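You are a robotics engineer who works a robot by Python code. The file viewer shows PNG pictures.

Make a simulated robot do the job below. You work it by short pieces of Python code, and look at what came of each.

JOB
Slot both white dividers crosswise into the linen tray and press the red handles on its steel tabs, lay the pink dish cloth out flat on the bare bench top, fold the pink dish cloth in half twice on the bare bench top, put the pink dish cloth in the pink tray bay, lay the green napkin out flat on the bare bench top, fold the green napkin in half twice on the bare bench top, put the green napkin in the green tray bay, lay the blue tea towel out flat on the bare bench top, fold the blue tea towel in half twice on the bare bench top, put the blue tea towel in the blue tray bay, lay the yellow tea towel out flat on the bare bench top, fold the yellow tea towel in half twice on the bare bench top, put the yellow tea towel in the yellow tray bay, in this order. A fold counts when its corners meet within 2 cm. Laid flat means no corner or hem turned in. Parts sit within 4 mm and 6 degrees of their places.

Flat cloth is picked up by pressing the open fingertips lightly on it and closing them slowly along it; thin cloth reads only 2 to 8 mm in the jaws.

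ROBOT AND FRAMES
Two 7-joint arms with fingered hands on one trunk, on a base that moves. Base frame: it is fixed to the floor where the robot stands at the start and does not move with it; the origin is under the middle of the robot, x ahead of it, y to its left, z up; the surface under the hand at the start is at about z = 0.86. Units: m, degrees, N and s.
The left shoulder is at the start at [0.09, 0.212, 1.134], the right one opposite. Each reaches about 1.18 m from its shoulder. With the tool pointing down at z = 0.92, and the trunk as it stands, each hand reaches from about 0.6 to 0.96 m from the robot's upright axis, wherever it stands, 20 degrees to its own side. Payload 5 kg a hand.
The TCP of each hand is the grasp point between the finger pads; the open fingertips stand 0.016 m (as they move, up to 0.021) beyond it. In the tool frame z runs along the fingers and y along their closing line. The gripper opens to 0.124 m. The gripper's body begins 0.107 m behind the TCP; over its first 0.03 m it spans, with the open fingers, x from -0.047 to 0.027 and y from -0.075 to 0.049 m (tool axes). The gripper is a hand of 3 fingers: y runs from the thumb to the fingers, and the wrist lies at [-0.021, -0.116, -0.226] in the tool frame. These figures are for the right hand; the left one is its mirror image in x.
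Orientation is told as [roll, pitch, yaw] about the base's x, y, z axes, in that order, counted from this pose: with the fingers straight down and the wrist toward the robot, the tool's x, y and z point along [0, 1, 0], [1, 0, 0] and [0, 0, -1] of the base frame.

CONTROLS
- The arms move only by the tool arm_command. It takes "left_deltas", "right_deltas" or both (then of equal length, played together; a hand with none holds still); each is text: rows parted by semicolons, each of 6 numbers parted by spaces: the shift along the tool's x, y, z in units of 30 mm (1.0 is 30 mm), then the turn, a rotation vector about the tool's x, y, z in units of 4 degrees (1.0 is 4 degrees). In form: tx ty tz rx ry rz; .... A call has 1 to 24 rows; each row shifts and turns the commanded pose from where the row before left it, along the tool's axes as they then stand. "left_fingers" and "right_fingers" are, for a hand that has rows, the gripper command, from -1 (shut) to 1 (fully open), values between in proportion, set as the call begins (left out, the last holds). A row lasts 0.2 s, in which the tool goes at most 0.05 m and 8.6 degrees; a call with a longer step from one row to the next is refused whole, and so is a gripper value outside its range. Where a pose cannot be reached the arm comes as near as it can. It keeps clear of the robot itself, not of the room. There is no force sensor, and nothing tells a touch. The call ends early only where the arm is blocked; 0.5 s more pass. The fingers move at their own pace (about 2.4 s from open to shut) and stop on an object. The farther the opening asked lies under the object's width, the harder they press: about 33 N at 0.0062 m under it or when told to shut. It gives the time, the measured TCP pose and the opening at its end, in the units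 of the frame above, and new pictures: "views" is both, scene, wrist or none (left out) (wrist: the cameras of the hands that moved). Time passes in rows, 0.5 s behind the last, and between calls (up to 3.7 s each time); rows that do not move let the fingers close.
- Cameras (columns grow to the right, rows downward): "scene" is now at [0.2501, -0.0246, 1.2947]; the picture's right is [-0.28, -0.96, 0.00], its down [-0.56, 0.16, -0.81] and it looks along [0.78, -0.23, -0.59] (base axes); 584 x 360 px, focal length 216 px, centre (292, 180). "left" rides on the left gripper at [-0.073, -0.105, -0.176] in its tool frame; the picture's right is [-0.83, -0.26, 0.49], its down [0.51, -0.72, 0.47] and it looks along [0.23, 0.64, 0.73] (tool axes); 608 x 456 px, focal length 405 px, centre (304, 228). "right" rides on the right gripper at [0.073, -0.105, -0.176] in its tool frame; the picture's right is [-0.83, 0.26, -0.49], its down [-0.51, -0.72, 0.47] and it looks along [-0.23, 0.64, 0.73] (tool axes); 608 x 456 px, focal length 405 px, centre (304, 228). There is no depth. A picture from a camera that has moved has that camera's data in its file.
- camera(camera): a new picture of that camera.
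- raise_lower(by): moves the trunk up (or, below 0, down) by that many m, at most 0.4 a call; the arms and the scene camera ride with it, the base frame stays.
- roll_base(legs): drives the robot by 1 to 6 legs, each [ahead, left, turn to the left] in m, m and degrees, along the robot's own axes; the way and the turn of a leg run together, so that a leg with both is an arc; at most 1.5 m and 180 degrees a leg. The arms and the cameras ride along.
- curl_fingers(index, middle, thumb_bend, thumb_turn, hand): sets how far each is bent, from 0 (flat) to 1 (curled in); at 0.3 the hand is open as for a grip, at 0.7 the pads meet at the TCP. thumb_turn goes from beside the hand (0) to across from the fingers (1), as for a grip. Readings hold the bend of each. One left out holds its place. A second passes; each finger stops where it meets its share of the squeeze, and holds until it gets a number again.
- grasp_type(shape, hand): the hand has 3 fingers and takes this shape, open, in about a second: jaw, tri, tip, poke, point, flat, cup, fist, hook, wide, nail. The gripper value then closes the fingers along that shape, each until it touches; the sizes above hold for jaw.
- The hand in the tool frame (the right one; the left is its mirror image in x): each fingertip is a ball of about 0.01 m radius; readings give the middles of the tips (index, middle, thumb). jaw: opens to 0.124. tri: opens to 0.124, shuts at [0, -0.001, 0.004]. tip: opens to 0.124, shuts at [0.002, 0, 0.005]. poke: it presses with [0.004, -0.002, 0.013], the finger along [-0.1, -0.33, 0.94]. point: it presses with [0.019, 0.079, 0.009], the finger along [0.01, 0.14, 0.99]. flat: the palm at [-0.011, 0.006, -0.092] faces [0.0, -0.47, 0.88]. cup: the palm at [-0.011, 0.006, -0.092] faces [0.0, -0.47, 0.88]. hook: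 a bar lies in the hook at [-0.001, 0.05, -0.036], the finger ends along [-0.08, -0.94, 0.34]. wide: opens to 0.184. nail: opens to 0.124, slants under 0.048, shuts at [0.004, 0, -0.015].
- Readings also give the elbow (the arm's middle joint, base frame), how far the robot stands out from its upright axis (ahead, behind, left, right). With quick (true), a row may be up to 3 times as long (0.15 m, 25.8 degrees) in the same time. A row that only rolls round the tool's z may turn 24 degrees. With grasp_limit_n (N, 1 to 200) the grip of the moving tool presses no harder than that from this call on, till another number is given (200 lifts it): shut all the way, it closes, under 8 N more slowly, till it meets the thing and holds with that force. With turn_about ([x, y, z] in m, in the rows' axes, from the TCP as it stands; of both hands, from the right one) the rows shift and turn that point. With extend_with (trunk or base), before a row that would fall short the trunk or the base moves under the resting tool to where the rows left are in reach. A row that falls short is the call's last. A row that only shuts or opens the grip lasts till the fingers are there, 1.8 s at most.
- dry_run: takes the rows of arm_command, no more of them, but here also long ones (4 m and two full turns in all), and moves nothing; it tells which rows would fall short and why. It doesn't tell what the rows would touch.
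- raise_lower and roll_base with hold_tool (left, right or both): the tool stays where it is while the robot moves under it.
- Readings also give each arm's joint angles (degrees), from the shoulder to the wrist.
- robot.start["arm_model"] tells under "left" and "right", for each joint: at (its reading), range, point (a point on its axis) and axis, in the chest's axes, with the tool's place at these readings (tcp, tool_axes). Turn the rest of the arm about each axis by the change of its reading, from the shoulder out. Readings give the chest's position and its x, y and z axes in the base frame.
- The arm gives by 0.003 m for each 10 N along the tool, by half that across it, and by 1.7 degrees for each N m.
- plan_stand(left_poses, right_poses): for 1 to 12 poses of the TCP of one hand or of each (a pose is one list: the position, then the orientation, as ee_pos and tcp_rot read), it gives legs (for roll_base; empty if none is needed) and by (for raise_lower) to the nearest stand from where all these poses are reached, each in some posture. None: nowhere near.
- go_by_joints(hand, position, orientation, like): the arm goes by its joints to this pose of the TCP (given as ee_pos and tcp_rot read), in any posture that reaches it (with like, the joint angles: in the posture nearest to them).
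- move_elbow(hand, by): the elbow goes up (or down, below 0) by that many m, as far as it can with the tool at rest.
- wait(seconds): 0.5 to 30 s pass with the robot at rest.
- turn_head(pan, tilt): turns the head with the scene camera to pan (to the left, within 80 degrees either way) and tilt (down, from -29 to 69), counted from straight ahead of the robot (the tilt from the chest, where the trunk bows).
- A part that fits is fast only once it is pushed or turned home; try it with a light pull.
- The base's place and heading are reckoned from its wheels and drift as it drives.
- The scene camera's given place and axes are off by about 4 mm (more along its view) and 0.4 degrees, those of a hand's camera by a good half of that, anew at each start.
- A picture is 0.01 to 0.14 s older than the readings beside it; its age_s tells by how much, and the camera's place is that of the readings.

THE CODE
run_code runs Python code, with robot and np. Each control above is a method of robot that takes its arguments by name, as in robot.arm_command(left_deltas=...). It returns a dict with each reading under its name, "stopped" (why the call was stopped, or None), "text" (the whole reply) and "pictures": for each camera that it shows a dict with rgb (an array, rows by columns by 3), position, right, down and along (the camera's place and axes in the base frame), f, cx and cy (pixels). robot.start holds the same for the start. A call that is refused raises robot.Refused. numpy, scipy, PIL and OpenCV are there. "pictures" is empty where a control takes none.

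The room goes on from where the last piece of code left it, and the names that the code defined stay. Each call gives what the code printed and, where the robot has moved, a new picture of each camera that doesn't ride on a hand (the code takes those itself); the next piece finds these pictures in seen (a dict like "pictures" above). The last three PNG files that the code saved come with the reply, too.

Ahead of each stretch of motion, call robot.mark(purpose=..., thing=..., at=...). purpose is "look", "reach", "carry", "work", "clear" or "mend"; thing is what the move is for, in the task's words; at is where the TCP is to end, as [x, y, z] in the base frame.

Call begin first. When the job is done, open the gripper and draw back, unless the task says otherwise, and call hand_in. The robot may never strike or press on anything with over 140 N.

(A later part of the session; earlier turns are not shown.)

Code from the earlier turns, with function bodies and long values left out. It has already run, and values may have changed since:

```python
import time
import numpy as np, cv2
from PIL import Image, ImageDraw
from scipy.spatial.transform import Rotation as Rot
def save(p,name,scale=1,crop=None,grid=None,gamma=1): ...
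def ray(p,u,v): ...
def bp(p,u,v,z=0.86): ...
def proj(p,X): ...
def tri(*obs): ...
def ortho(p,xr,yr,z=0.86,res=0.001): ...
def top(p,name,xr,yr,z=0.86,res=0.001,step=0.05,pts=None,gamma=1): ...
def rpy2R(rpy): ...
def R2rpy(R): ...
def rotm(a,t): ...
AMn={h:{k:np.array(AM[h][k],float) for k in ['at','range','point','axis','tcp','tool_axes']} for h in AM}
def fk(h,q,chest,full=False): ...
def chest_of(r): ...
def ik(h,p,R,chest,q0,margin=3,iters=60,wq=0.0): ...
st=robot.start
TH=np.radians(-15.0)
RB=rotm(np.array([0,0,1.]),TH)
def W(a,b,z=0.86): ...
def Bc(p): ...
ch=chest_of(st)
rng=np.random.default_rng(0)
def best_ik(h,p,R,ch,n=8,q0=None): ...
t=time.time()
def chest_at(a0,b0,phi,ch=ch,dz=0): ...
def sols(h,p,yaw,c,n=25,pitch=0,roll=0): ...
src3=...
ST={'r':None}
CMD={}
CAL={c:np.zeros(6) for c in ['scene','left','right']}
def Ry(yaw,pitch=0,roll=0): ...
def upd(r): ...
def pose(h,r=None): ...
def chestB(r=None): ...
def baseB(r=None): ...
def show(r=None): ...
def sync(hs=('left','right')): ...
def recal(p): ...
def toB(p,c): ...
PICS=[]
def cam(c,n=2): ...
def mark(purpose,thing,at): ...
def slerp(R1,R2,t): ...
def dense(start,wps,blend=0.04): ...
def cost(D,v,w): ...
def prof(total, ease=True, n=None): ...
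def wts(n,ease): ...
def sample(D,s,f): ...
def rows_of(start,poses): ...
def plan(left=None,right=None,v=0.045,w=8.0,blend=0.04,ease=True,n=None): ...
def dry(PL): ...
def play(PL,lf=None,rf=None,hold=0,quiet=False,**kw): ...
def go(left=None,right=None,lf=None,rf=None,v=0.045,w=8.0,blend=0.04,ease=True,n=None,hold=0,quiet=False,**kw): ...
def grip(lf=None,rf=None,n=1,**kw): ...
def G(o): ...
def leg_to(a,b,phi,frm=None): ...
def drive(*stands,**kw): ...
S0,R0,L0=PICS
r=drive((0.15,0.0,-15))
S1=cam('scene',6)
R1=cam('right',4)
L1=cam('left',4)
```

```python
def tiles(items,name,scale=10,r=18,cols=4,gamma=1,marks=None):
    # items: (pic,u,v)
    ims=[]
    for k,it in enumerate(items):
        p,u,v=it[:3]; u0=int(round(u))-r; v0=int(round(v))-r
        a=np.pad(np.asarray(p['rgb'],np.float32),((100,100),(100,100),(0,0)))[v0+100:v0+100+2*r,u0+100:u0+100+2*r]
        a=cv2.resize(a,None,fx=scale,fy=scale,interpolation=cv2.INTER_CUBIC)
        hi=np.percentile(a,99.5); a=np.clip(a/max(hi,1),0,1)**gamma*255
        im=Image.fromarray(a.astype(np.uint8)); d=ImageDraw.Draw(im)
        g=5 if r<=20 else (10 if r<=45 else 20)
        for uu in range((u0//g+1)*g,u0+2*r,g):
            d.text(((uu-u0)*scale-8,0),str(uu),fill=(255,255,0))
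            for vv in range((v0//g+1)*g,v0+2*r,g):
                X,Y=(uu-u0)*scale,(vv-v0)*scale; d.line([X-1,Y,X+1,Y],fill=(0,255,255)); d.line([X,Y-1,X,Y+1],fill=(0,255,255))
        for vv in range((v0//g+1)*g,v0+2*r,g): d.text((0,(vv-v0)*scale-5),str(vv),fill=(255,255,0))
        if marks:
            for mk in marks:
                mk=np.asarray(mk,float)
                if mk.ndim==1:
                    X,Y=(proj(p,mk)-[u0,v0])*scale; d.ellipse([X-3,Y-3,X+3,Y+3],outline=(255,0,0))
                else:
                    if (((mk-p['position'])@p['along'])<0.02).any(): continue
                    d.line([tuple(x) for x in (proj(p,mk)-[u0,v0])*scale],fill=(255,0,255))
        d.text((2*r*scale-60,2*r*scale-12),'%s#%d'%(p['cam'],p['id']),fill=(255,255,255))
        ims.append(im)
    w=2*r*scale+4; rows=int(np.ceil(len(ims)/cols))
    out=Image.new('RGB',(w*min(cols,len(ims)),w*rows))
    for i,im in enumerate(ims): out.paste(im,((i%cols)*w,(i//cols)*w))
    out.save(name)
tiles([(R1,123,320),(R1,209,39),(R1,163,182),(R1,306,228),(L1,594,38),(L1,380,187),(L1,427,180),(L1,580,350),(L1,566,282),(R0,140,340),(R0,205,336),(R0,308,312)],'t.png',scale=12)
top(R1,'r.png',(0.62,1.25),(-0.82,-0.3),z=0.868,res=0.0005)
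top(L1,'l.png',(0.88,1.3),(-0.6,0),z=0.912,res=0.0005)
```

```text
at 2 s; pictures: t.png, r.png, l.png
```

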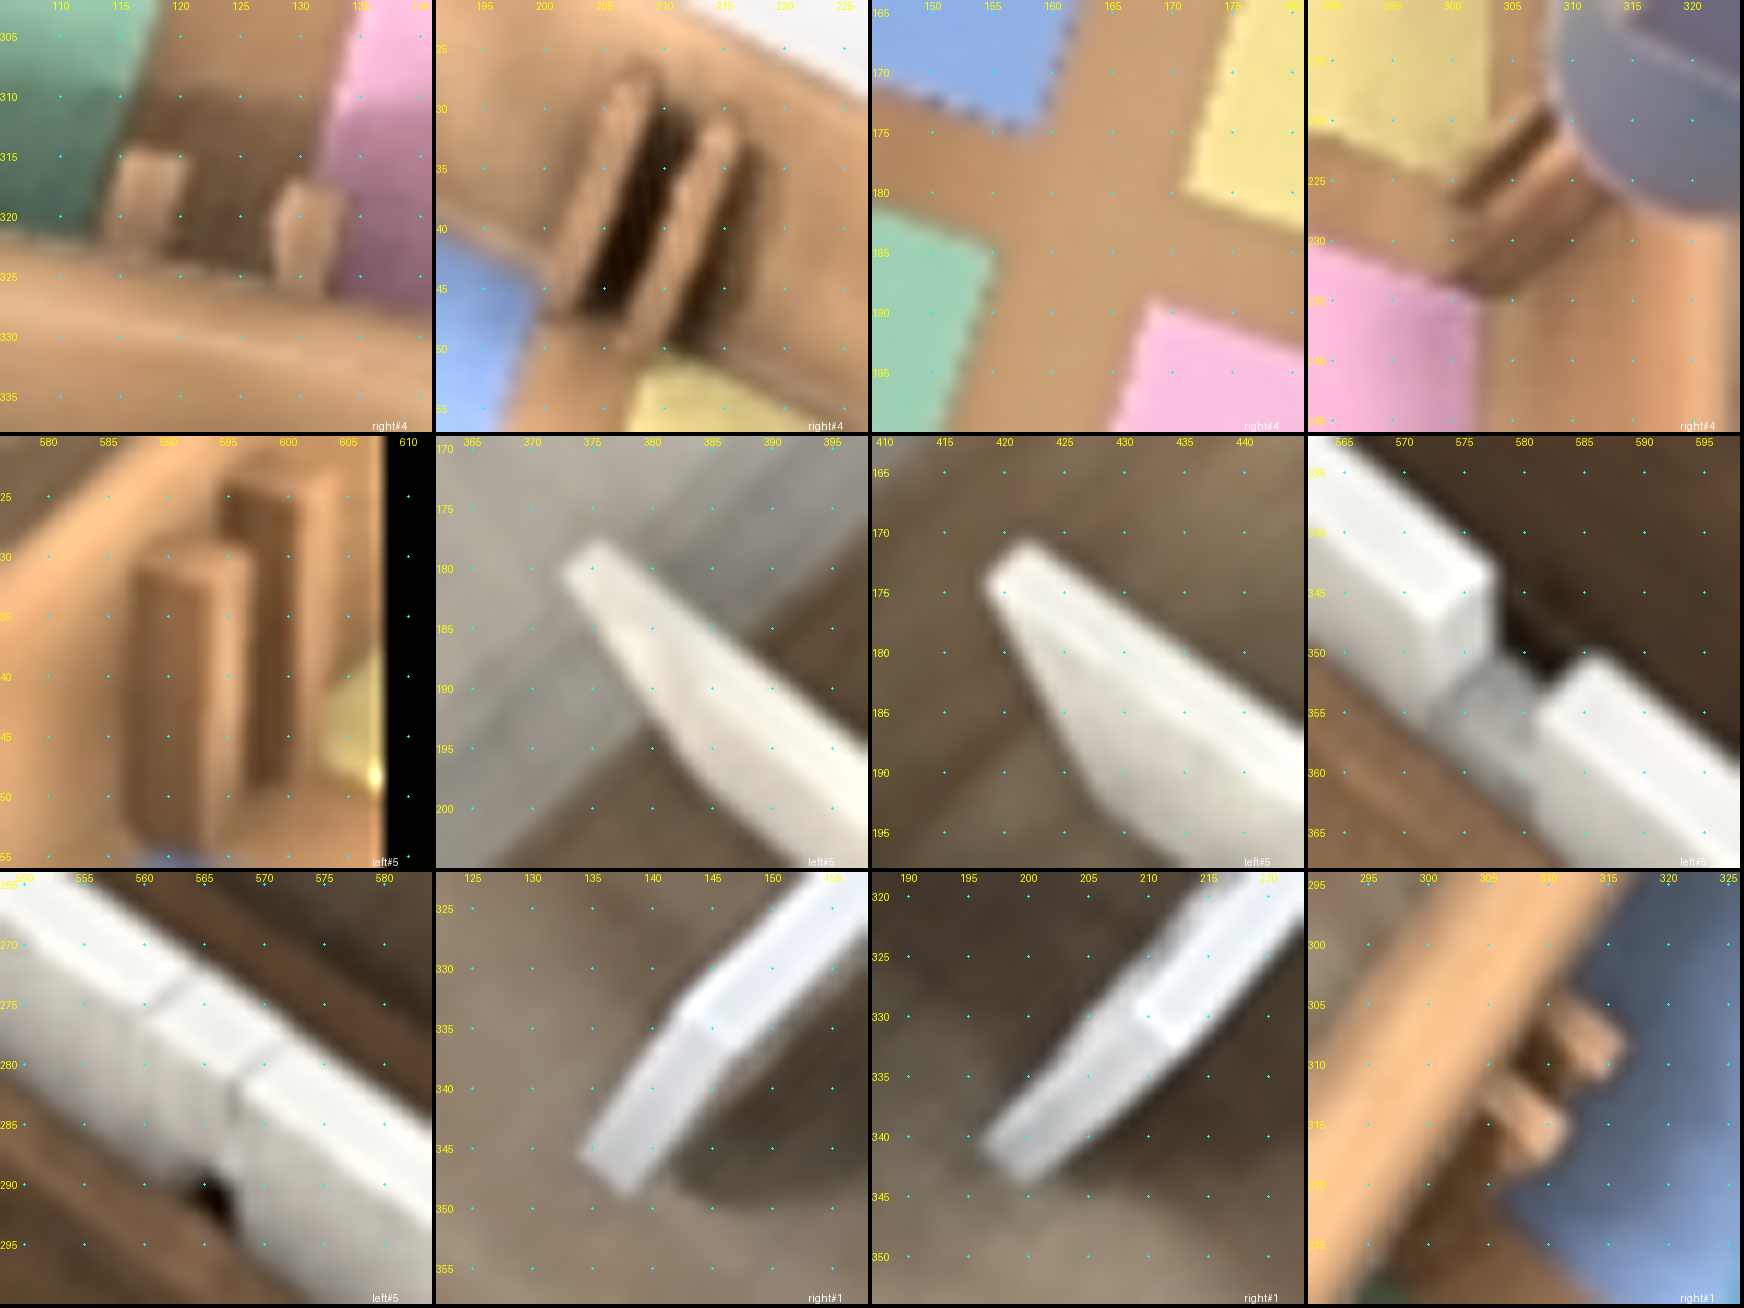

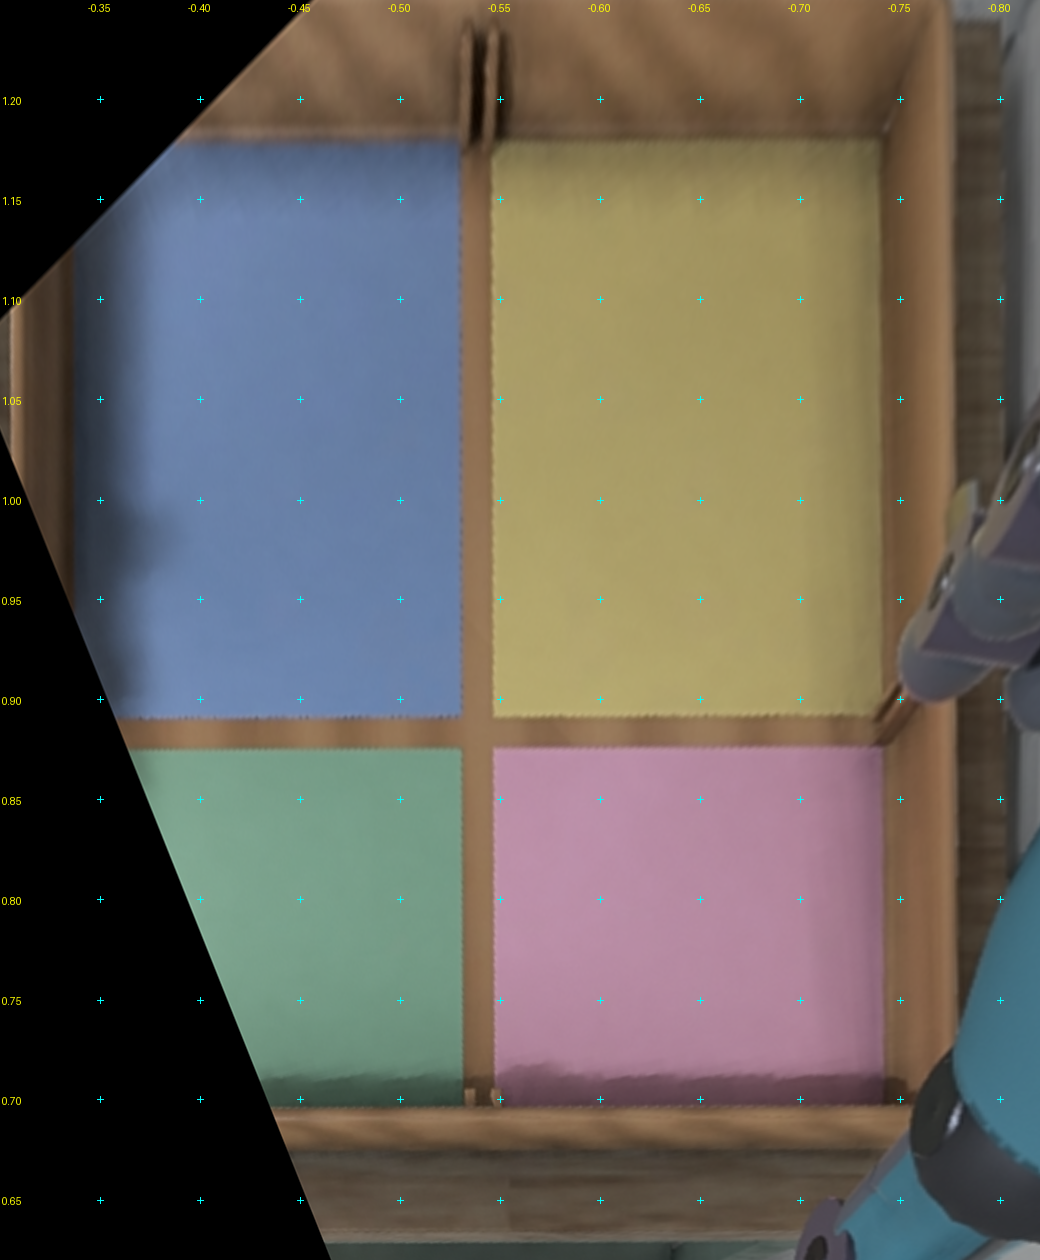

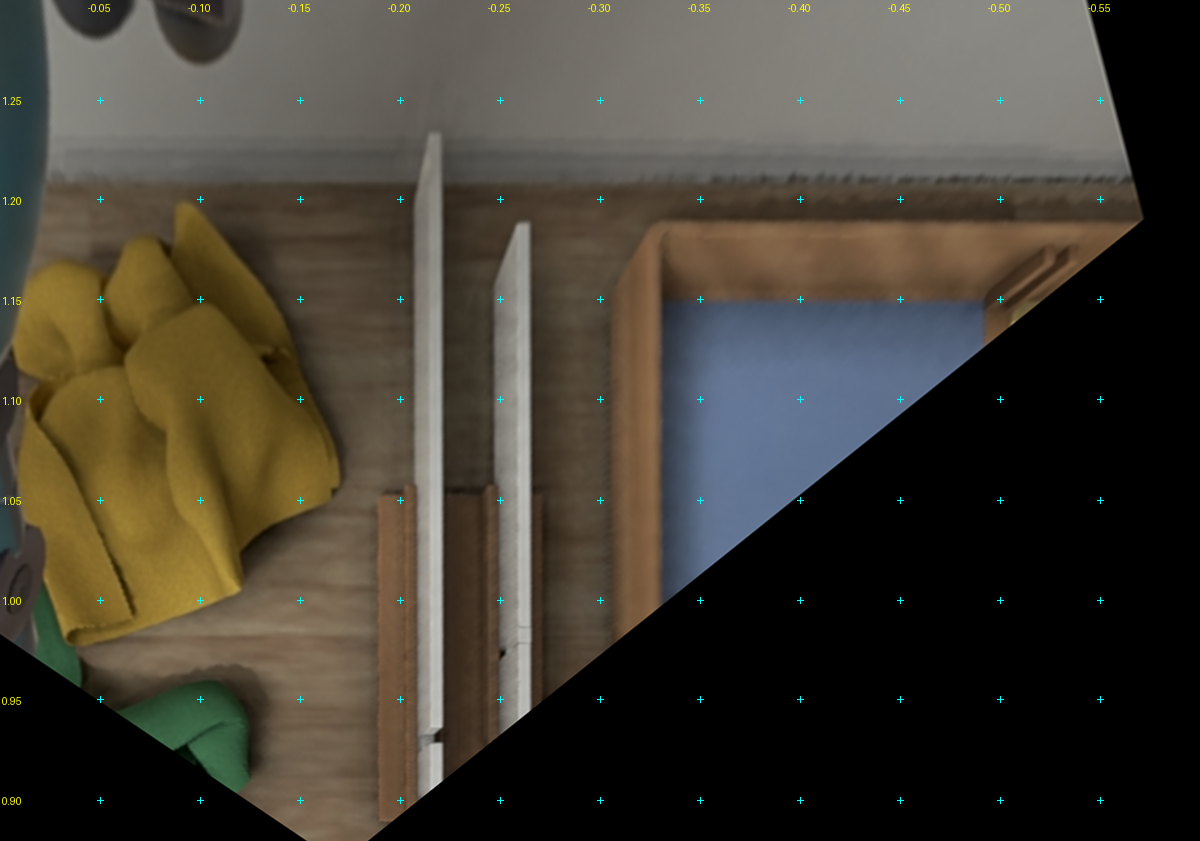

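```python
def campose(h,p,R):
    # nominal hand camera for a tool pose, from a real picture
    ref={'left':L1,'right':R1}[h]; tp,tR=pose(h,ref['state'])
    o=tR.T@(ref['position']-tp); Rc=tR.T@np.array([ref['right'],ref['down'],ref['along']]).T
    Rw=R@Rc
    return dict(position=np.asarray(p)+R@o,right=Rw[:,0],down=Rw[:,1],along=Rw[:,2],f=ref['f'],cx=ref['cx'],cy=ref['cy'])
def follow(h,poses,q=None,c=None):
    c=c or chestB(); q=np.array(ST['r'][h+'_joint angles']) if q is None else q; out=[]
    for p,R in poses:
        q,e=ik(h,p,R,c,q,margin=0.5); out.append((q,e,fk(h,q,c,True)[2][3]))
    return out
pts=np.array([(0.68,-0.54,0.91),(1.18,-0.54,0.91),(0.885,-0.335,0.91),(0.885,-0.742,0.91),(0.93,-0.325,0.93),(0.93,-0.752,0.93)])
for p,y,pi in [((0.66,-0.25,1.10),-15,0),((0.66,-0.25,1.10),-25,0),((0.66,-0.28,1.12),-15,-10),((0.68,-0.3,1.15),-15,0),((0.72,-0.3,1.12),-10,0),((0.70,-0.33,1.10),0,0),((0.70,-0.33,1.15),-10,-10)]:
    c=campose('left',p,Ry(y,pi)); f=follow('left',plan(left=[(p,Ry(y,pi))])['left'])[-1]
    print(p,y,pi,np.round(c['position'],2),np.round(proj(c,pts)).astype(int).tolist(),np.round(f[0]),round(f[1],4),np.round(f[2],2))
print(tri((L1,374,179),(S1,209.8,142.5)),tri((L1,420.5,172.5),(S1,224.2,143.3)),tri((L1,591,29.7),(R1,207,28.5)),tri((L1,598.5,23.3),(R1,215,32)),sep='\n')
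PL=plan(right=[((0.80,-0.40,1.07),Ry(45)),((0.983,-0.219,0.99),Ry(90))],left=[((0.80,0.06,1.13),Ry(-25))],blend=0.12)
for h in PL:
    for q,e,el in follow(h,PL[h])[::3]: print(h,np.round(q),round(e,4),np.round(el,2))
print(dry(PL)['text'])
```

```text
(0.66, -0.25, 1.1) -15 0 [ 0.54 -0.29  1.27] [[648, 141], [340, 16], [344, 185], [601, -52], [312, 165], [572, -78]] [ 129.   17.  -68.  123.   69. -114.   96.] 0.0001 [0.77 0.17 1.19]
(0.66, -0.25, 1.1) -25 0 [ 0.53 -0.27  1.27] [[586, 124], [288, 49], [315, 203], [513, -33], [282, 187], [485, -52]] [ 123.   17.  -62.  125.   65. -114.   83.] 0.0 [0.77 0.17 1.14]
(0.66, -0.28, 1.12) -15 -10 [ 0.51 -0.32  1.27] [[651, 214], [363, 91], [355, 246], [604, 34], [327, 226], [575, 12]] [ 134.   14.  -72.  124.   62. -114.   98.] 0.0001 [0.76 0.14 1.23]
(0.68, -0.3, 1.15) -15 0 [ 0.56 -0.34  1.32] [[621, 221], [337, 63], [340, 240], [583, 18], [310, 219], [556, -8]] [ 133.   12.  -67.  113.   69. -114.   91.] 0.0 [0.76 0.12 1.22]
(0.72, -0.3, 1.12) -10 0 [ 0.6  -0.35  1.29] [[699, 250], [368, 43], [357, 243], [664, 1], [326, 216], [633, -32]] [ 130.   13.  -69.  111.   64. -114.   91.] 0.0001 [0.76 0.13 1.2 ]
(0.7, -0.33, 1.1) 0 0 [ 0.6  -0.4   1.27] [[683, 285], [397, 15], [345, 225], [722, 0], [319, 194], [695, -42]] [ 135.    8.  -77.  108.   69. -114.  106.] 0.0001 [0.75 0.09 1.24]
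(0.7, -0.33, 1.15) -10 -10 [ 0.56 -0.38  1.3 ] [[677, 313], [383, 115], [361, 295], [646, 84], [334, 269], [617, 56]] [ 136.    9.  -73.  112.   60. -114.   95.] 0.0001 [0.75 0.1  1.24]
(array([ 1.242 , -0.2172,  0.9022]), [array([-1.2,  1.1]), array([ 0.5, -0.2])])
(array([ 1.1901, -0.2613,  0.9094]), [array([-0.8,  0.8]), array([ 0.3, -0.1])])
(array([ 1.1791, -0.5316,  0.9035]), [array([0. , 1.2]), array([ 0.7, -0.6])])
(array([ 1.1799, -0.5444,  0.9031]), [array([-0. ,  0.5]), array([ 0.3, -0.2])])
left [ 109.   23.  -33.   96.   41. -114.   37.] 0.0 [0.76 0.23 1.05]
left [ 108.   30.  -35.  104.   49. -114.   40.] 0.0 [0.75 0.29 1.05]
left [ 107.   36.  -34.  112.   56. -114.   43.] 0.0001 [0.73 0.33 1.04]
left [ 105.   41.  -32.  119.   62. -114.   44.] 0.0 [0.72 0.38 1.04]
left [ 102.   46.  -28.  125.   68. -114.   45.] 0.0 [0.69 0.42 1.03]
right [ 33. 107.  17. 116.  96. -63.  29.] 0.0 [ 0.1  -0.68  1.29]
right [ 15. 116.  29. 113. 110. -50.   7.] 0.0 [ 0.17 -0.67  1.33]
right [ -4. 124.  42. 106. 127. -47. -19.] 0.0 [ 0.28 -0.65  1.35]
right [-22. 136.  56.  93. 139. -52. -45.] 0.0 [ 0.41 -0.61  1.32]
right [-52. 146.  95.  73. 120. -74. -54.] 0.0475 [ 0.52 -0.56  1.17]
right hand would fall short: row 13, 14, 15 (row 13: joint 2 at its end (1 is at the shoulder); short by 0.023 m and 4.0 degrees; another posture of the arm reaches the last pose; with extend_with the robot looks for a place from which the rows are in reach)
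left fingertips at the last pose, as now bent (base frame): [[0.836, -0.201, 1.126], [0.852, -0.182, 1.125], [0.732, -0.102, 1.128]]
right fingertips at the last pose, as now bent (base frame): [[0.902, -0.395, 0.987], [0.926, -0.4, 0.985], [0.873, -0.535, 0.988]]
at 2 s; pictures: scene
```

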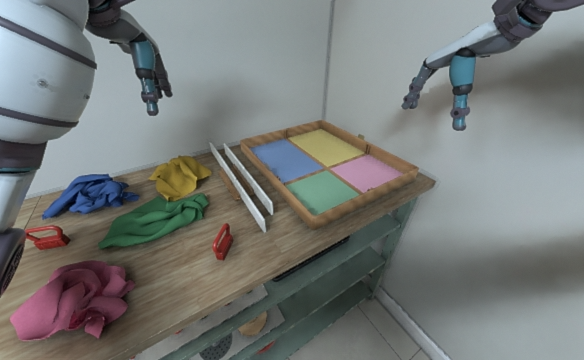

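```python
c=chestB(); q0=np.array(ST['r']['right_joint angles'])
tgt=(np.array([0.983,-0.219,1.0]),Ry(90))
for seed in [[110,15,-50,60,90,-95,-65],[120,20,-80,60,120,-80,-70],[130,20,-105,60,140,-75,-75]]:
    q1,e=ik('right',*tgt,c,seed); print(np.round(q1),e)
    for t in np.linspace(0,1,9):
        p,R,pts_,_=fk('right',q0+(q1-q0)*t,c,True); print('   ',np.round(p,2),np.round(R2rpy(R)),'elb',np.round(pts_[3],2),'wr',np.round(pts_[5],2))
```

```text
[112.  14. -49.  59.  93. -99. -61.] 1.8547572061126613e-06
    [ 0.64 -0.61  1.13] [  0.   0. -15.] elb [ 0.09 -0.68  1.27] wr [ 0.52 -0.6   1.36]
    [ 0.63 -0.68  1.09] [  5.   0. -13.] elb [ 0.09 -0.7   1.18] wr [ 0.51 -0.69  1.32]
    [ 0.64 -0.7   1.04] [11.  1. -7.] elb [ 0.11 -0.7   1.09] wr [ 0.52 -0.75  1.25]
    [ 0.68 -0.69  0.98] [15.  0.  3.] elb [ 0.17 -0.69  1.02] wr [ 0.57 -0.78  1.19]
    [ 0.75 -0.64  0.93] [18. -2. 17.] elb [ 0.26 -0.67  0.97] wr [ 0.66 -0.76  1.14]
    [ 0.83 -0.56  0.91] [17. -5. 33.] elb [ 0.35 -0.64  0.95] wr [ 0.76 -0.7   1.11]
    [ 0.9  -0.45  0.92] [13. -7. 51.] elb [ 0.45 -0.58  0.96] wr [ 0.86 -0.61  1.12]
    [ 0.95 -0.34  0.95] [ 6. -6. 71.] elb [ 0.54 -0.52  1.  ] wr [ 0.95 -0.48  1.16]
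    [ 0.98 -0.22  1.  ] [ 0.  0. 90.] elb [ 0.61 -0.44  1.06] wr [ 1.   -0.33  1.23]
[126.  21. -80.  59. 120. -84. -65.] 6.09924631061881e-05
    [ 0.64 -0.61  1.13] [  0.   0. -15.] elb [ 0.09 -0.68  1.27] wr [ 0.52 -0.6   1.36]
    [ 0.63 -0.66  1.08] [  8.   2. -12.] elb [ 0.08 -0.7   1.18] wr [ 0.51 -0.69  1.3 ]
    [ 0.65 -0.68  1.02] [16.  2. -4.] elb [ 0.11 -0.7   1.1 ] wr [ 0.53 -0.75  1.23]
    [ 0.7  -0.65  0.96] [22. -0.  8.] elb [ 0.17 -0.7   1.04] wr [ 0.59 -0.76  1.16]
    [ 0.76 -0.58  0.92] [24. -5. 22.] elb [ 0.26 -0.68  1.  ] wr [ 0.69 -0.73  1.11]
    [ 0.84 -0.49  0.91] [22. -9. 39.] elb [ 0.36 -0.65  0.99] wr [ 0.79 -0.66  1.09]
    [ 0.9  -0.39  0.93] [ 16. -10.  56.] elb [ 0.45 -0.61  1.02] wr [ 0.88 -0.57  1.11]
    [ 0.95 -0.3   0.96] [ 8. -8. 74.] elb [ 0.53 -0.55  1.08] wr [ 0.96 -0.45  1.16]
    [ 0.98 -0.22  1.  ] [-0. -0. 90.] elb [ 0.59 -0.48  1.15] wr [ 1.   -0.33  1.23]
[ 136.   20. -103.   59.  140.  -75.  -72.] 0.0001351446992972907
    [ 0.64 -0.61  1.13] [  0.   0. -15.] elb [ 0.09 -0.68  1.27] wr [ 0.52 -0.6   1.36]
    [ 0.63 -0.66  1.07] [ 10.   3. -10.] elb [ 0.08 -0.7   1.18] wr [ 0.51 -0.7   1.29]
    [ 0.65 -0.65  1.  ] [20.  2. -1.] elb [ 0.12 -0.7   1.1 ] wr [ 0.54 -0.75  1.21]
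    [ 0.71 -0.6   0.94] [27. -1. 12.] elb [ 0.18 -0.7   1.04] wr [ 0.61 -0.75  1.13]
    [ 0.77 -0.52  0.91] [30. -7. 27.] elb [ 0.28 -0.68  1.01] wr [ 0.71 -0.7   1.08]
    [ 0.84 -0.43  0.91] [ 27. -12.  44.] elb [ 0.38 -0.65  1.02] wr [ 0.81 -0.62  1.07]
    [ 0.9  -0.34  0.92] [ 20. -13.  61.] elb [ 0.47 -0.61  1.06] wr [ 0.9  -0.52  1.1 ]
    [ 0.94 -0.26  0.95] [10. -9. 77.] elb [ 0.54 -0.55  1.14] wr [ 0.97 -0.42  1.15]
    [ 0.98 -0.22  1.  ] [-0. -0. 90.] elb [ 0.58 -0.47  1.23] wr [ 1.   -0.33  1.23]
at 2 s; pictures: none, as the robot has not moved
```

```python
def vline(obs):
    A=[];b=[]
    for p,u,v in obs:
        d=ray(p,u,v); n=np.array([-d[1],d[0]]); n/=np.linalg.norm(n); A.append(n); b.append(n@p['position'][:2])
    x=np.linalg.lstsq(np.array(A),np.array(b),rcond=None)[0]; return x,np.array(A)@x-b
print(vline([(R1,412,2),(R1,339,96),(S1,333.3,2),(S1,323.6,118),(S0,495,56),(S0,471,104)]))
# swivel family at the present pose and at an inward pose
def family(h,p,R,q,c,steps=40,sgn=1,ds=4):
    out=[];q=np.array(q,float)
    prev=None
    for i in range(steps):
        pp,RR,pts,axs=fk(h,q,c,True); J=np.vstack([np.cross(axs,pp-pts).T,axs.T]); n=np.linalg.svd(J)[2][-1]
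        if prev is None:
            dz=fk(h,q+n,c,True)[2][3][2]-pts[3][2]; n=n*np.sign(dz)*sgn
        elif n@prev<0: n=-n
        prev=n; q,e=ik(h,p,R,c,q+ds*n,margin=0); out.append((q,fk(h,q,c,True)[2][3]))
    return out
for q,el in family('right',*fk('right',q0,c),q0,c,sgn=-1,steps=30)[::3]: print(np.round(q),np.round(el,3))
qq=family('right',*fk('right',q0,c),q0,c,sgn=-1,steps=30)
PL=plan(right=[((0.80,-0.40,1.07),Ry(45)),((0.983,-0.219,0.99),Ry(90))],blend=0.12)
for k in [8,14,20]:
    print(k)
    for q,e,el in follow('right',PL['right'],q=qq[k][0])[::2]: print('  ',np.round(q),round(e,4),np.round(el,2))
```

```text
(array([ 1.268 , -0.8218]), array([-0.0001,  0.0007, -0.0056, -0.0038,  0.0061,  0.0027]))
[ 35. 104.  18. 116.  92. -69.  32.] [ 0.094 -0.684  1.262]
[ 29. 101.  27. 116.  90. -72.  32.] [ 0.102 -0.692  1.237]
[ 21.  99.  36. 116.  89. -75.  32.] [ 0.109 -0.696  1.22 ]
[ 14.  97.  45. 116.  88. -77.  32.] [ 0.113 -0.699  1.208]
[  6.  97.  53. 116.  87. -78.  32.] [ 0.117 -0.701  1.198]
[ -3.  96.  62. 116.  87. -79.  32.] [ 0.121 -0.702  1.191]
[-11.  96.  71. 116.  86. -80.  32.] [ 0.124 -0.703  1.184]
[-19.  96.  80. 116.  86. -81.  32.] [ 0.127 -0.704  1.179]
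[-27.  95.  88. 116.  85. -82.  32.] [ 0.129 -0.705  1.173]
[-35.  95.  97. 116.  85. -83.  32.] [ 0.132 -0.706  1.168]
8
   [ 15. 100.  41. 116.  90. -73.  29.] 0.0 [ 0.12 -0.7   1.22]
   [  8. 106.  42. 114.  99. -62.  18.] 0.0 [ 0.15 -0.69  1.27]
   [  0. 114.  45. 111. 110. -54.   2.] 0.0 [ 0.21 -0.68  1.3 ]
   [-10. 121.  51. 106. 122. -50. -16.] 0.0 [ 0.28 -0.66  1.32]
   [-20. 130.  58.  98. 131. -52. -34.] 0.0 [ 0.36 -0.64  1.31]
   [-30. 140.  65.  86. 138. -57. -50.] 0.0 [ 0.45 -0.59  1.29]
   [-47. 146.  85.  73. 127. -70. -57.] 0.0475 [ 0.52 -0.56  1.2 ]
   [-48. 146.  85.  69. 127. -69. -61.] 0.131 [ 0.52 -0.56  1.19]
14
   [ -1.  98.  59. 116.  89. -76.  29.] 0.0 [ 0.13 -0.7   1.2 ]
   [ -5. 103.  58. 114.  96. -67.  18.] 0.0 [ 0.16 -0.7   1.23]
   [-11. 111.  59. 111. 106. -59.   4.] 0.0 [ 0.22 -0.69  1.26]
   [-18. 119.  62. 106. 116. -55. -13.] 0.0 [ 0.28 -0.67  1.28]
   [-26. 128.  66.  98. 126. -55. -30.] 0.0 [ 0.37 -0.65  1.28]
   [-34. 139.  72.  86. 132. -60. -47.] 0.0 [ 0.46 -0.6   1.27]
   [-50. 146.  91.  75. 123. -72. -55.] 0.033 [ 0.52 -0.56  1.18]
   [-52. 146.  91.  73. 123. -70. -60.] 0.0965 [ 0.52 -0.56  1.17]
20
   [-17.  97.  76. 116.  87. -78.  29.] 0.0 [ 0.13 -0.7   1.19]
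   [-20. 102.  75. 114.  94. -70.  19.] 0.0 [ 0.17 -0.7   1.21]
   [-24. 109.  75. 111. 102. -64.   5.] 0.0 [ 0.23 -0.7   1.23]
   [-29. 117.  76. 106. 110. -60. -10.] 0.0 [ 0.29 -0.68  1.24]
   [-35. 126.  79.  98. 119. -60. -26.] 0.0 [ 0.37 -0.66  1.24]
   [-41. 138.  82.  86. 125. -64. -43.] 0.0 [ 0.46 -0.61  1.23]
   [-55. 146. 100.  74. 117. -76. -52.] 0.0461 [ 0.53 -0.56  1.15]
   [-56. 146. 100.  69. 116. -75. -57.] 0.1307 [ 0.53 -0.56  1.14]
at 2 s; pictures: none, as the robot has not moved
```

```python
res=[]
for p,y in [((0.70,-0.45,1.15),10),((0.72,-0.38,1.15),20),((0.76,-0.36,1.15),35),((0.80,-0.36,1.15),45),((0.72,-0.33,1.12),30),((0.86,-0.3,1.12),60)]:
    for seed in [[100,60,-50,110,100,-70,10],[125,55,-85,105,110,-60,-10],[150,55,-120,105,120,-50,-20]]:
        q1,e=ik('right',np.array(p),Ry(y),c,seed)
        T=[fk('right',q0+(q1-q0)*t,c,True) for t in np.linspace(0,1,15)]
        print(p,y,np.round(q1),round(e,4),'minz %.2f wrist b %.2f tcp b %.2f elb b %.3f'%(min(t[0][2] for t in T),min(t[2][5][1] for t in T),min(t[0][1] for t in T),min(t[2][3][1] for t in T)),np.round(T[-1][2][3],2))
```

```text
(0.7, -0.45, 1.15) 10 [117.  66. -49. 117.  88. -89.  25.] 0.0 minz 1.10 wrist b -0.64 tcp b -0.63 elb b -0.708 [ 0.28 -0.7   1.13]
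(0.7, -0.45, 1.15) 10 [146.  71. -83. 117.  94. -77.  24.] 0.0 minz 1.09 wrist b -0.64 tcp b -0.63 elb b -0.709 [ 0.24 -0.7   1.21]
(0.7, -0.45, 1.15) 10 [ 167.   70. -108.  117.   99.  -69.   23.] 0.0 minz 1.09 wrist b -0.65 tcp b -0.63 elb b -0.709 [ 0.21 -0.69  1.26]
(0.72, -0.38, 1.15) 20 [119.  60. -51. 117.  90. -88.  22.] 0.0 minz 1.09 wrist b -0.64 tcp b -0.62 elb b -0.707 [ 0.34 -0.68  1.13]
(0.72, -0.38, 1.15) 20 [145.  65. -83. 117.  97. -74.  21.] 0.0 minz 1.09 wrist b -0.64 tcp b -0.62 elb b -0.709 [ 0.29 -0.69  1.22]
(0.72, -0.38, 1.15) 20 [ 166.   64. -109.  117.  103.  -64.   19.] 0.0 minz 1.08 wrist b -0.65 tcp b -0.62 elb b -0.709 [ 0.26 -0.68  1.29]
(0.76, -0.36, 1.15) 35 [118.  53. -50. 109.  94. -87.   6.] 0.0 minz 1.08 wrist b -0.66 tcp b -0.63 elb b -0.706 [ 0.39 -0.66  1.12]
(0.76, -0.36, 1.15) 35 [142.  59. -82. 109. 105. -72.   4.] 0.0 minz 1.08 wrist b -0.66 tcp b -0.63 elb b -0.709 [ 0.33 -0.68  1.22]
(0.76, -0.36, 1.15) 35 [ 167.   57. -114.  109.  116.  -58.   -2.] 0.0 minz 1.07 wrist b -0.66 tcp b -0.62 elb b -0.709 [ 0.29 -0.66  1.32]
(0.8, -0.36, 1.15) 45 [117.  48. -50. 101.  97. -88.  -7.] 0.0 minz 1.07 wrist b -0.68 tcp b -0.64 elb b -0.705 [ 0.42 -0.64  1.12]
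(0.8, -0.36, 1.15) 45 [139.  54. -80. 101. 110. -73. -10.] 0.0 minz 1.07 wrist b -0.68 tcp b -0.63 elb b -0.708 [ 0.37 -0.66  1.22]
(0.8, -0.36, 1.15) 45 [ 163.   53. -113.  101.  125.  -60.  -18.] 0.0 minz 1.06 wrist b -0.68 tcp b -0.63 elb b -0.709 [ 0.33 -0.64  1.32]
(0.72, -0.33, 1.12) 30 [116.  57. -51. 119.  91. -85.  17.] 0.0 minz 1.07 wrist b -0.63 tcp b -0.62 elb b -0.706 [ 0.36 -0.67  1.12]
(0.72, -0.33, 1.12) 30 [142.  62. -84. 119.  99. -69.  16.] 0.0 minz 1.07 wrist b -0.64 tcp b -0.62 elb b -0.709 [ 0.31 -0.68  1.22]
(0.72, -0.33, 1.12) 30 [ 167.   60. -113.  119.  107.  -57.   13.] 0.0 minz 1.07 wrist b -0.64 tcp b -0.62 elb b -0.709 [ 0.28 -0.67  1.3 ]
(0.86, -0.3, 1.12) 60 [117.  38. -53.  91.  99. -89. -21.] 0.0001 minz 1.03 wrist b -0.70 tcp b -0.65 elb b -0.704 [ 0.49 -0.59  1.11]
(0.86, -0.3, 1.12) 60 [134.  44. -80.  91. 114. -74. -26.] 0.0 minz 1.04 wrist b -0.70 tcp b -0.64 elb b -0.706 [ 0.45 -0.62  1.21]
(0.86, -0.3, 1.12) 60 [ 154.   43. -108.   91.  131.  -61.  -34.] 0.0 minz 1.03 wrist b -0.70 tcp b -0.63 elb b -0.707 [ 0.42 -0.6   1.31]
at 2 s; pictures: none, as the robot has not moved
```

```python
def joints_to(h,p,R,like=None):
    a=dict(hand=h,position=[float(x) for x in RB@np.asarray(p)],orientation=[float(x) for x in R2rpy(RB@R)])
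    if like is not None: a['like']=[float(x) for x in like]
    r=upd(robot.go_by_joints(**a)); CMD[h]=(np.asarray(p,float),R)
    show(r)
    if r['stopped']: print(r['text'][:500]); sync([h])
    return r
q1,e=ik('right',np.array((0.80,-0.36,1.15)),Ry(45),c,[125,50,-62,101,102,-82,-8]); print(q1)
mark('reach','long white divider',(0.983,-0.219,0.905))
joints_to('right',(0.80,-0.36,1.15),Ry(45),q1)
R2=cam('right',4); L2=cam('left',3); S2=cam('scene',4)
save(R2,'r.png',2.5,grid=20)
PL=plan(right=[((0.93,-0.26,1.07),Ry(75)),((0.983,-0.219,0.97),Ry(90))],left=[((0.80,-0.0,1.17),Ry(-25))],blend=0.12)
print(dry(PL)['text'])
```

```text
[125.1298  51.5943 -61.5472 100.5531 102.1758 -82.1459  -7.8375]
t 8.2 stopped: None base [  0.1485  -0.0008 -14.7   ] chest z 1.1467
  left [ 0.9854 -0.092   1.155 ] [  0.   -0.1 -14.9] open 0.1239 elb [0.76 0.22 1.04] q [ 108   21  -32   95   39 -115   35] err [-0.2  0.3 -1.5]
  right [ 0.7992 -0.3596  1.1505] [-0.1 -0.1 44.9] open 0.1238 elb [ 0.4  -0.66  1.17] q [127  52 -64 100 103 -81  -8] err [-0.8  0.4  0.5]
every row is in reach
left fingertips at the last pose, as now bent (base frame): [[0.82, -0.259, 1.165], [0.836, -0.24, 1.164], [0.716, -0.16, 1.167]]
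right fingertips at the last pose, as now bent (base frame): [[0.903, -0.395, 0.966], [0.927, -0.4, 0.965], [0.874, -0.535, 0.968]]
at 8 s; pictures: scene, r.png
```

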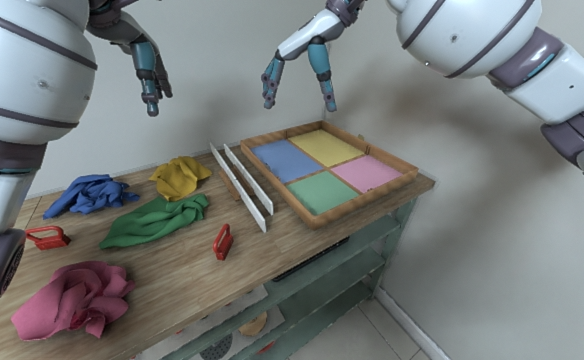

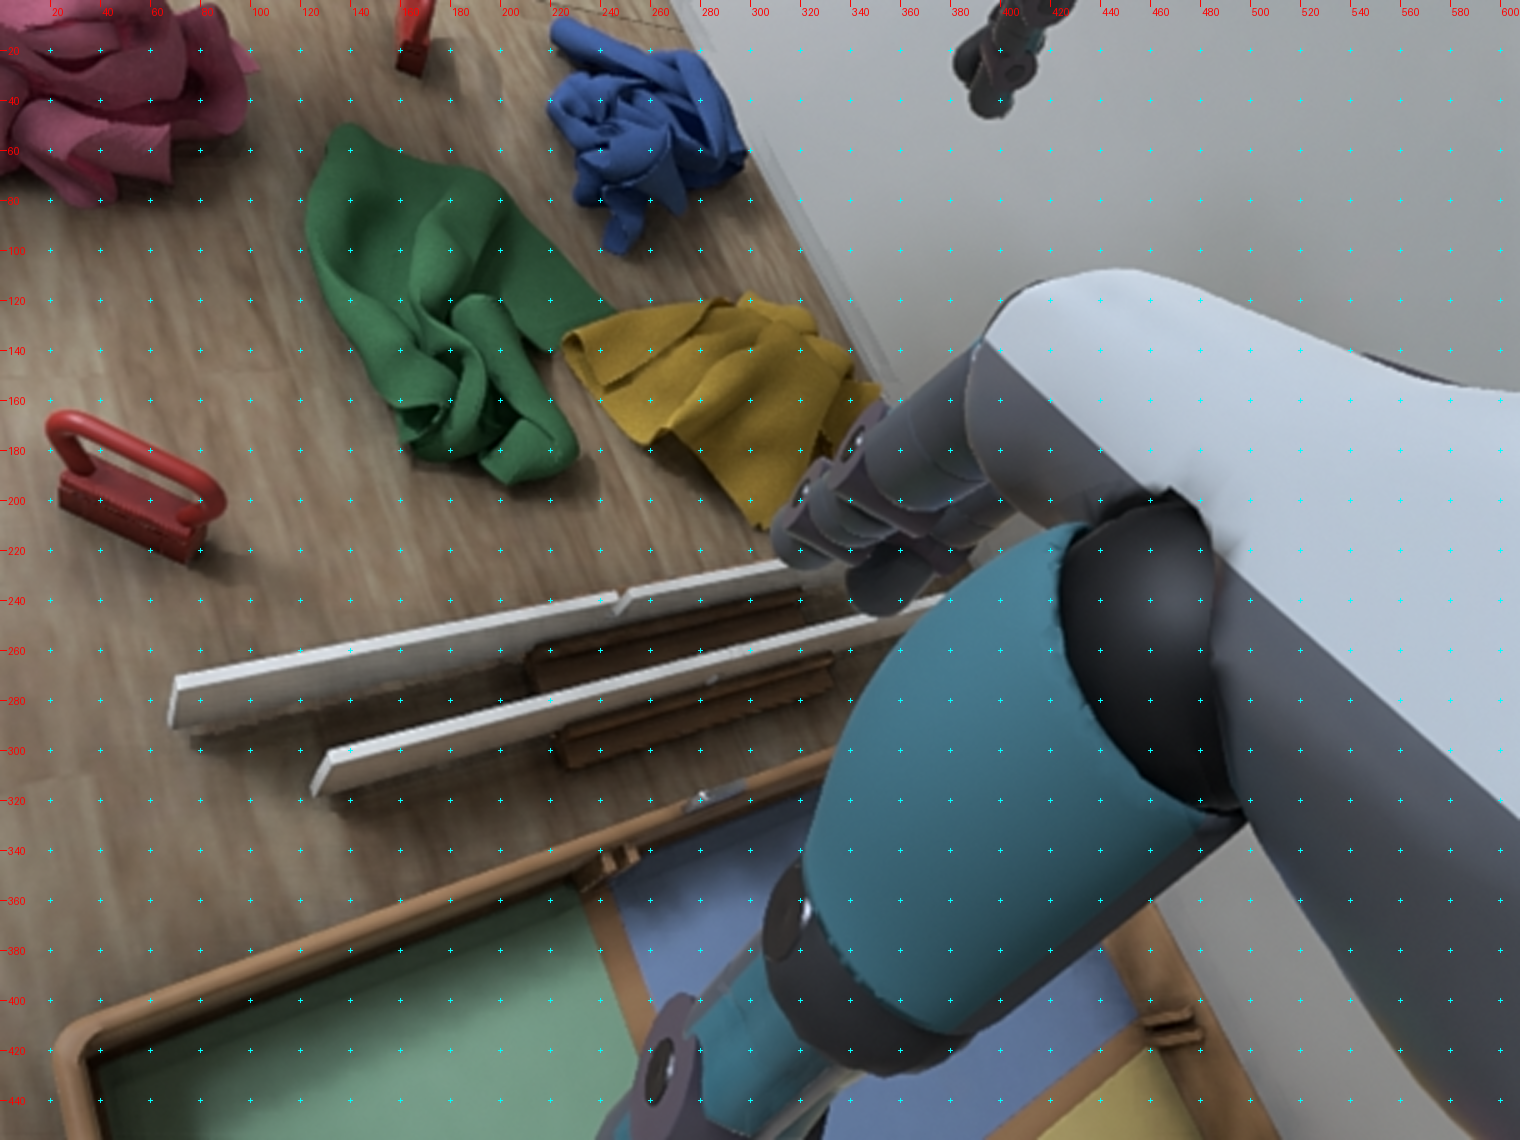

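```python
play(PL,rf=G(0.03))
print(ST['r']['right_fingertips'],ST['r']['right_bend'])
R3=cam('right',4); L3=cam('left',4); S3=cam('scene',4)
save(R3,'r.png',2.5,grid=20);save(L3,'l.png',2.5,grid=20)
```

```text
t 10.7 stopped: None base [  0.1485  -0.0008 -14.7   ] chest z 1.1429
  left [ 0.8007 -0.0004  1.1686] [  0.2   0.  -24.9] open 0.1237 elb [0.69 0.44 1.16] q [ 125   52  -53  123   78 -102   55] err [ 0.7 -0.4 -1.4]
  right [ 0.9802 -0.217   0.9679] [-0.1 -0.1 89.8] open 0.0273 elb [ 0.59 -0.48  1.1 ] q [118  20 -68  62 108 -87 -63] err [-2.8  2.  -2.1]
[[0.0078, 0.0247, 0.0054], [-0.0152, 0.0239, 0.0044], [0.0003, -0.0237, 0.0028]] [0.61, 0.6, 0.61, 1.0]
at 11 s; pictures: scene, r.png, l.png
```

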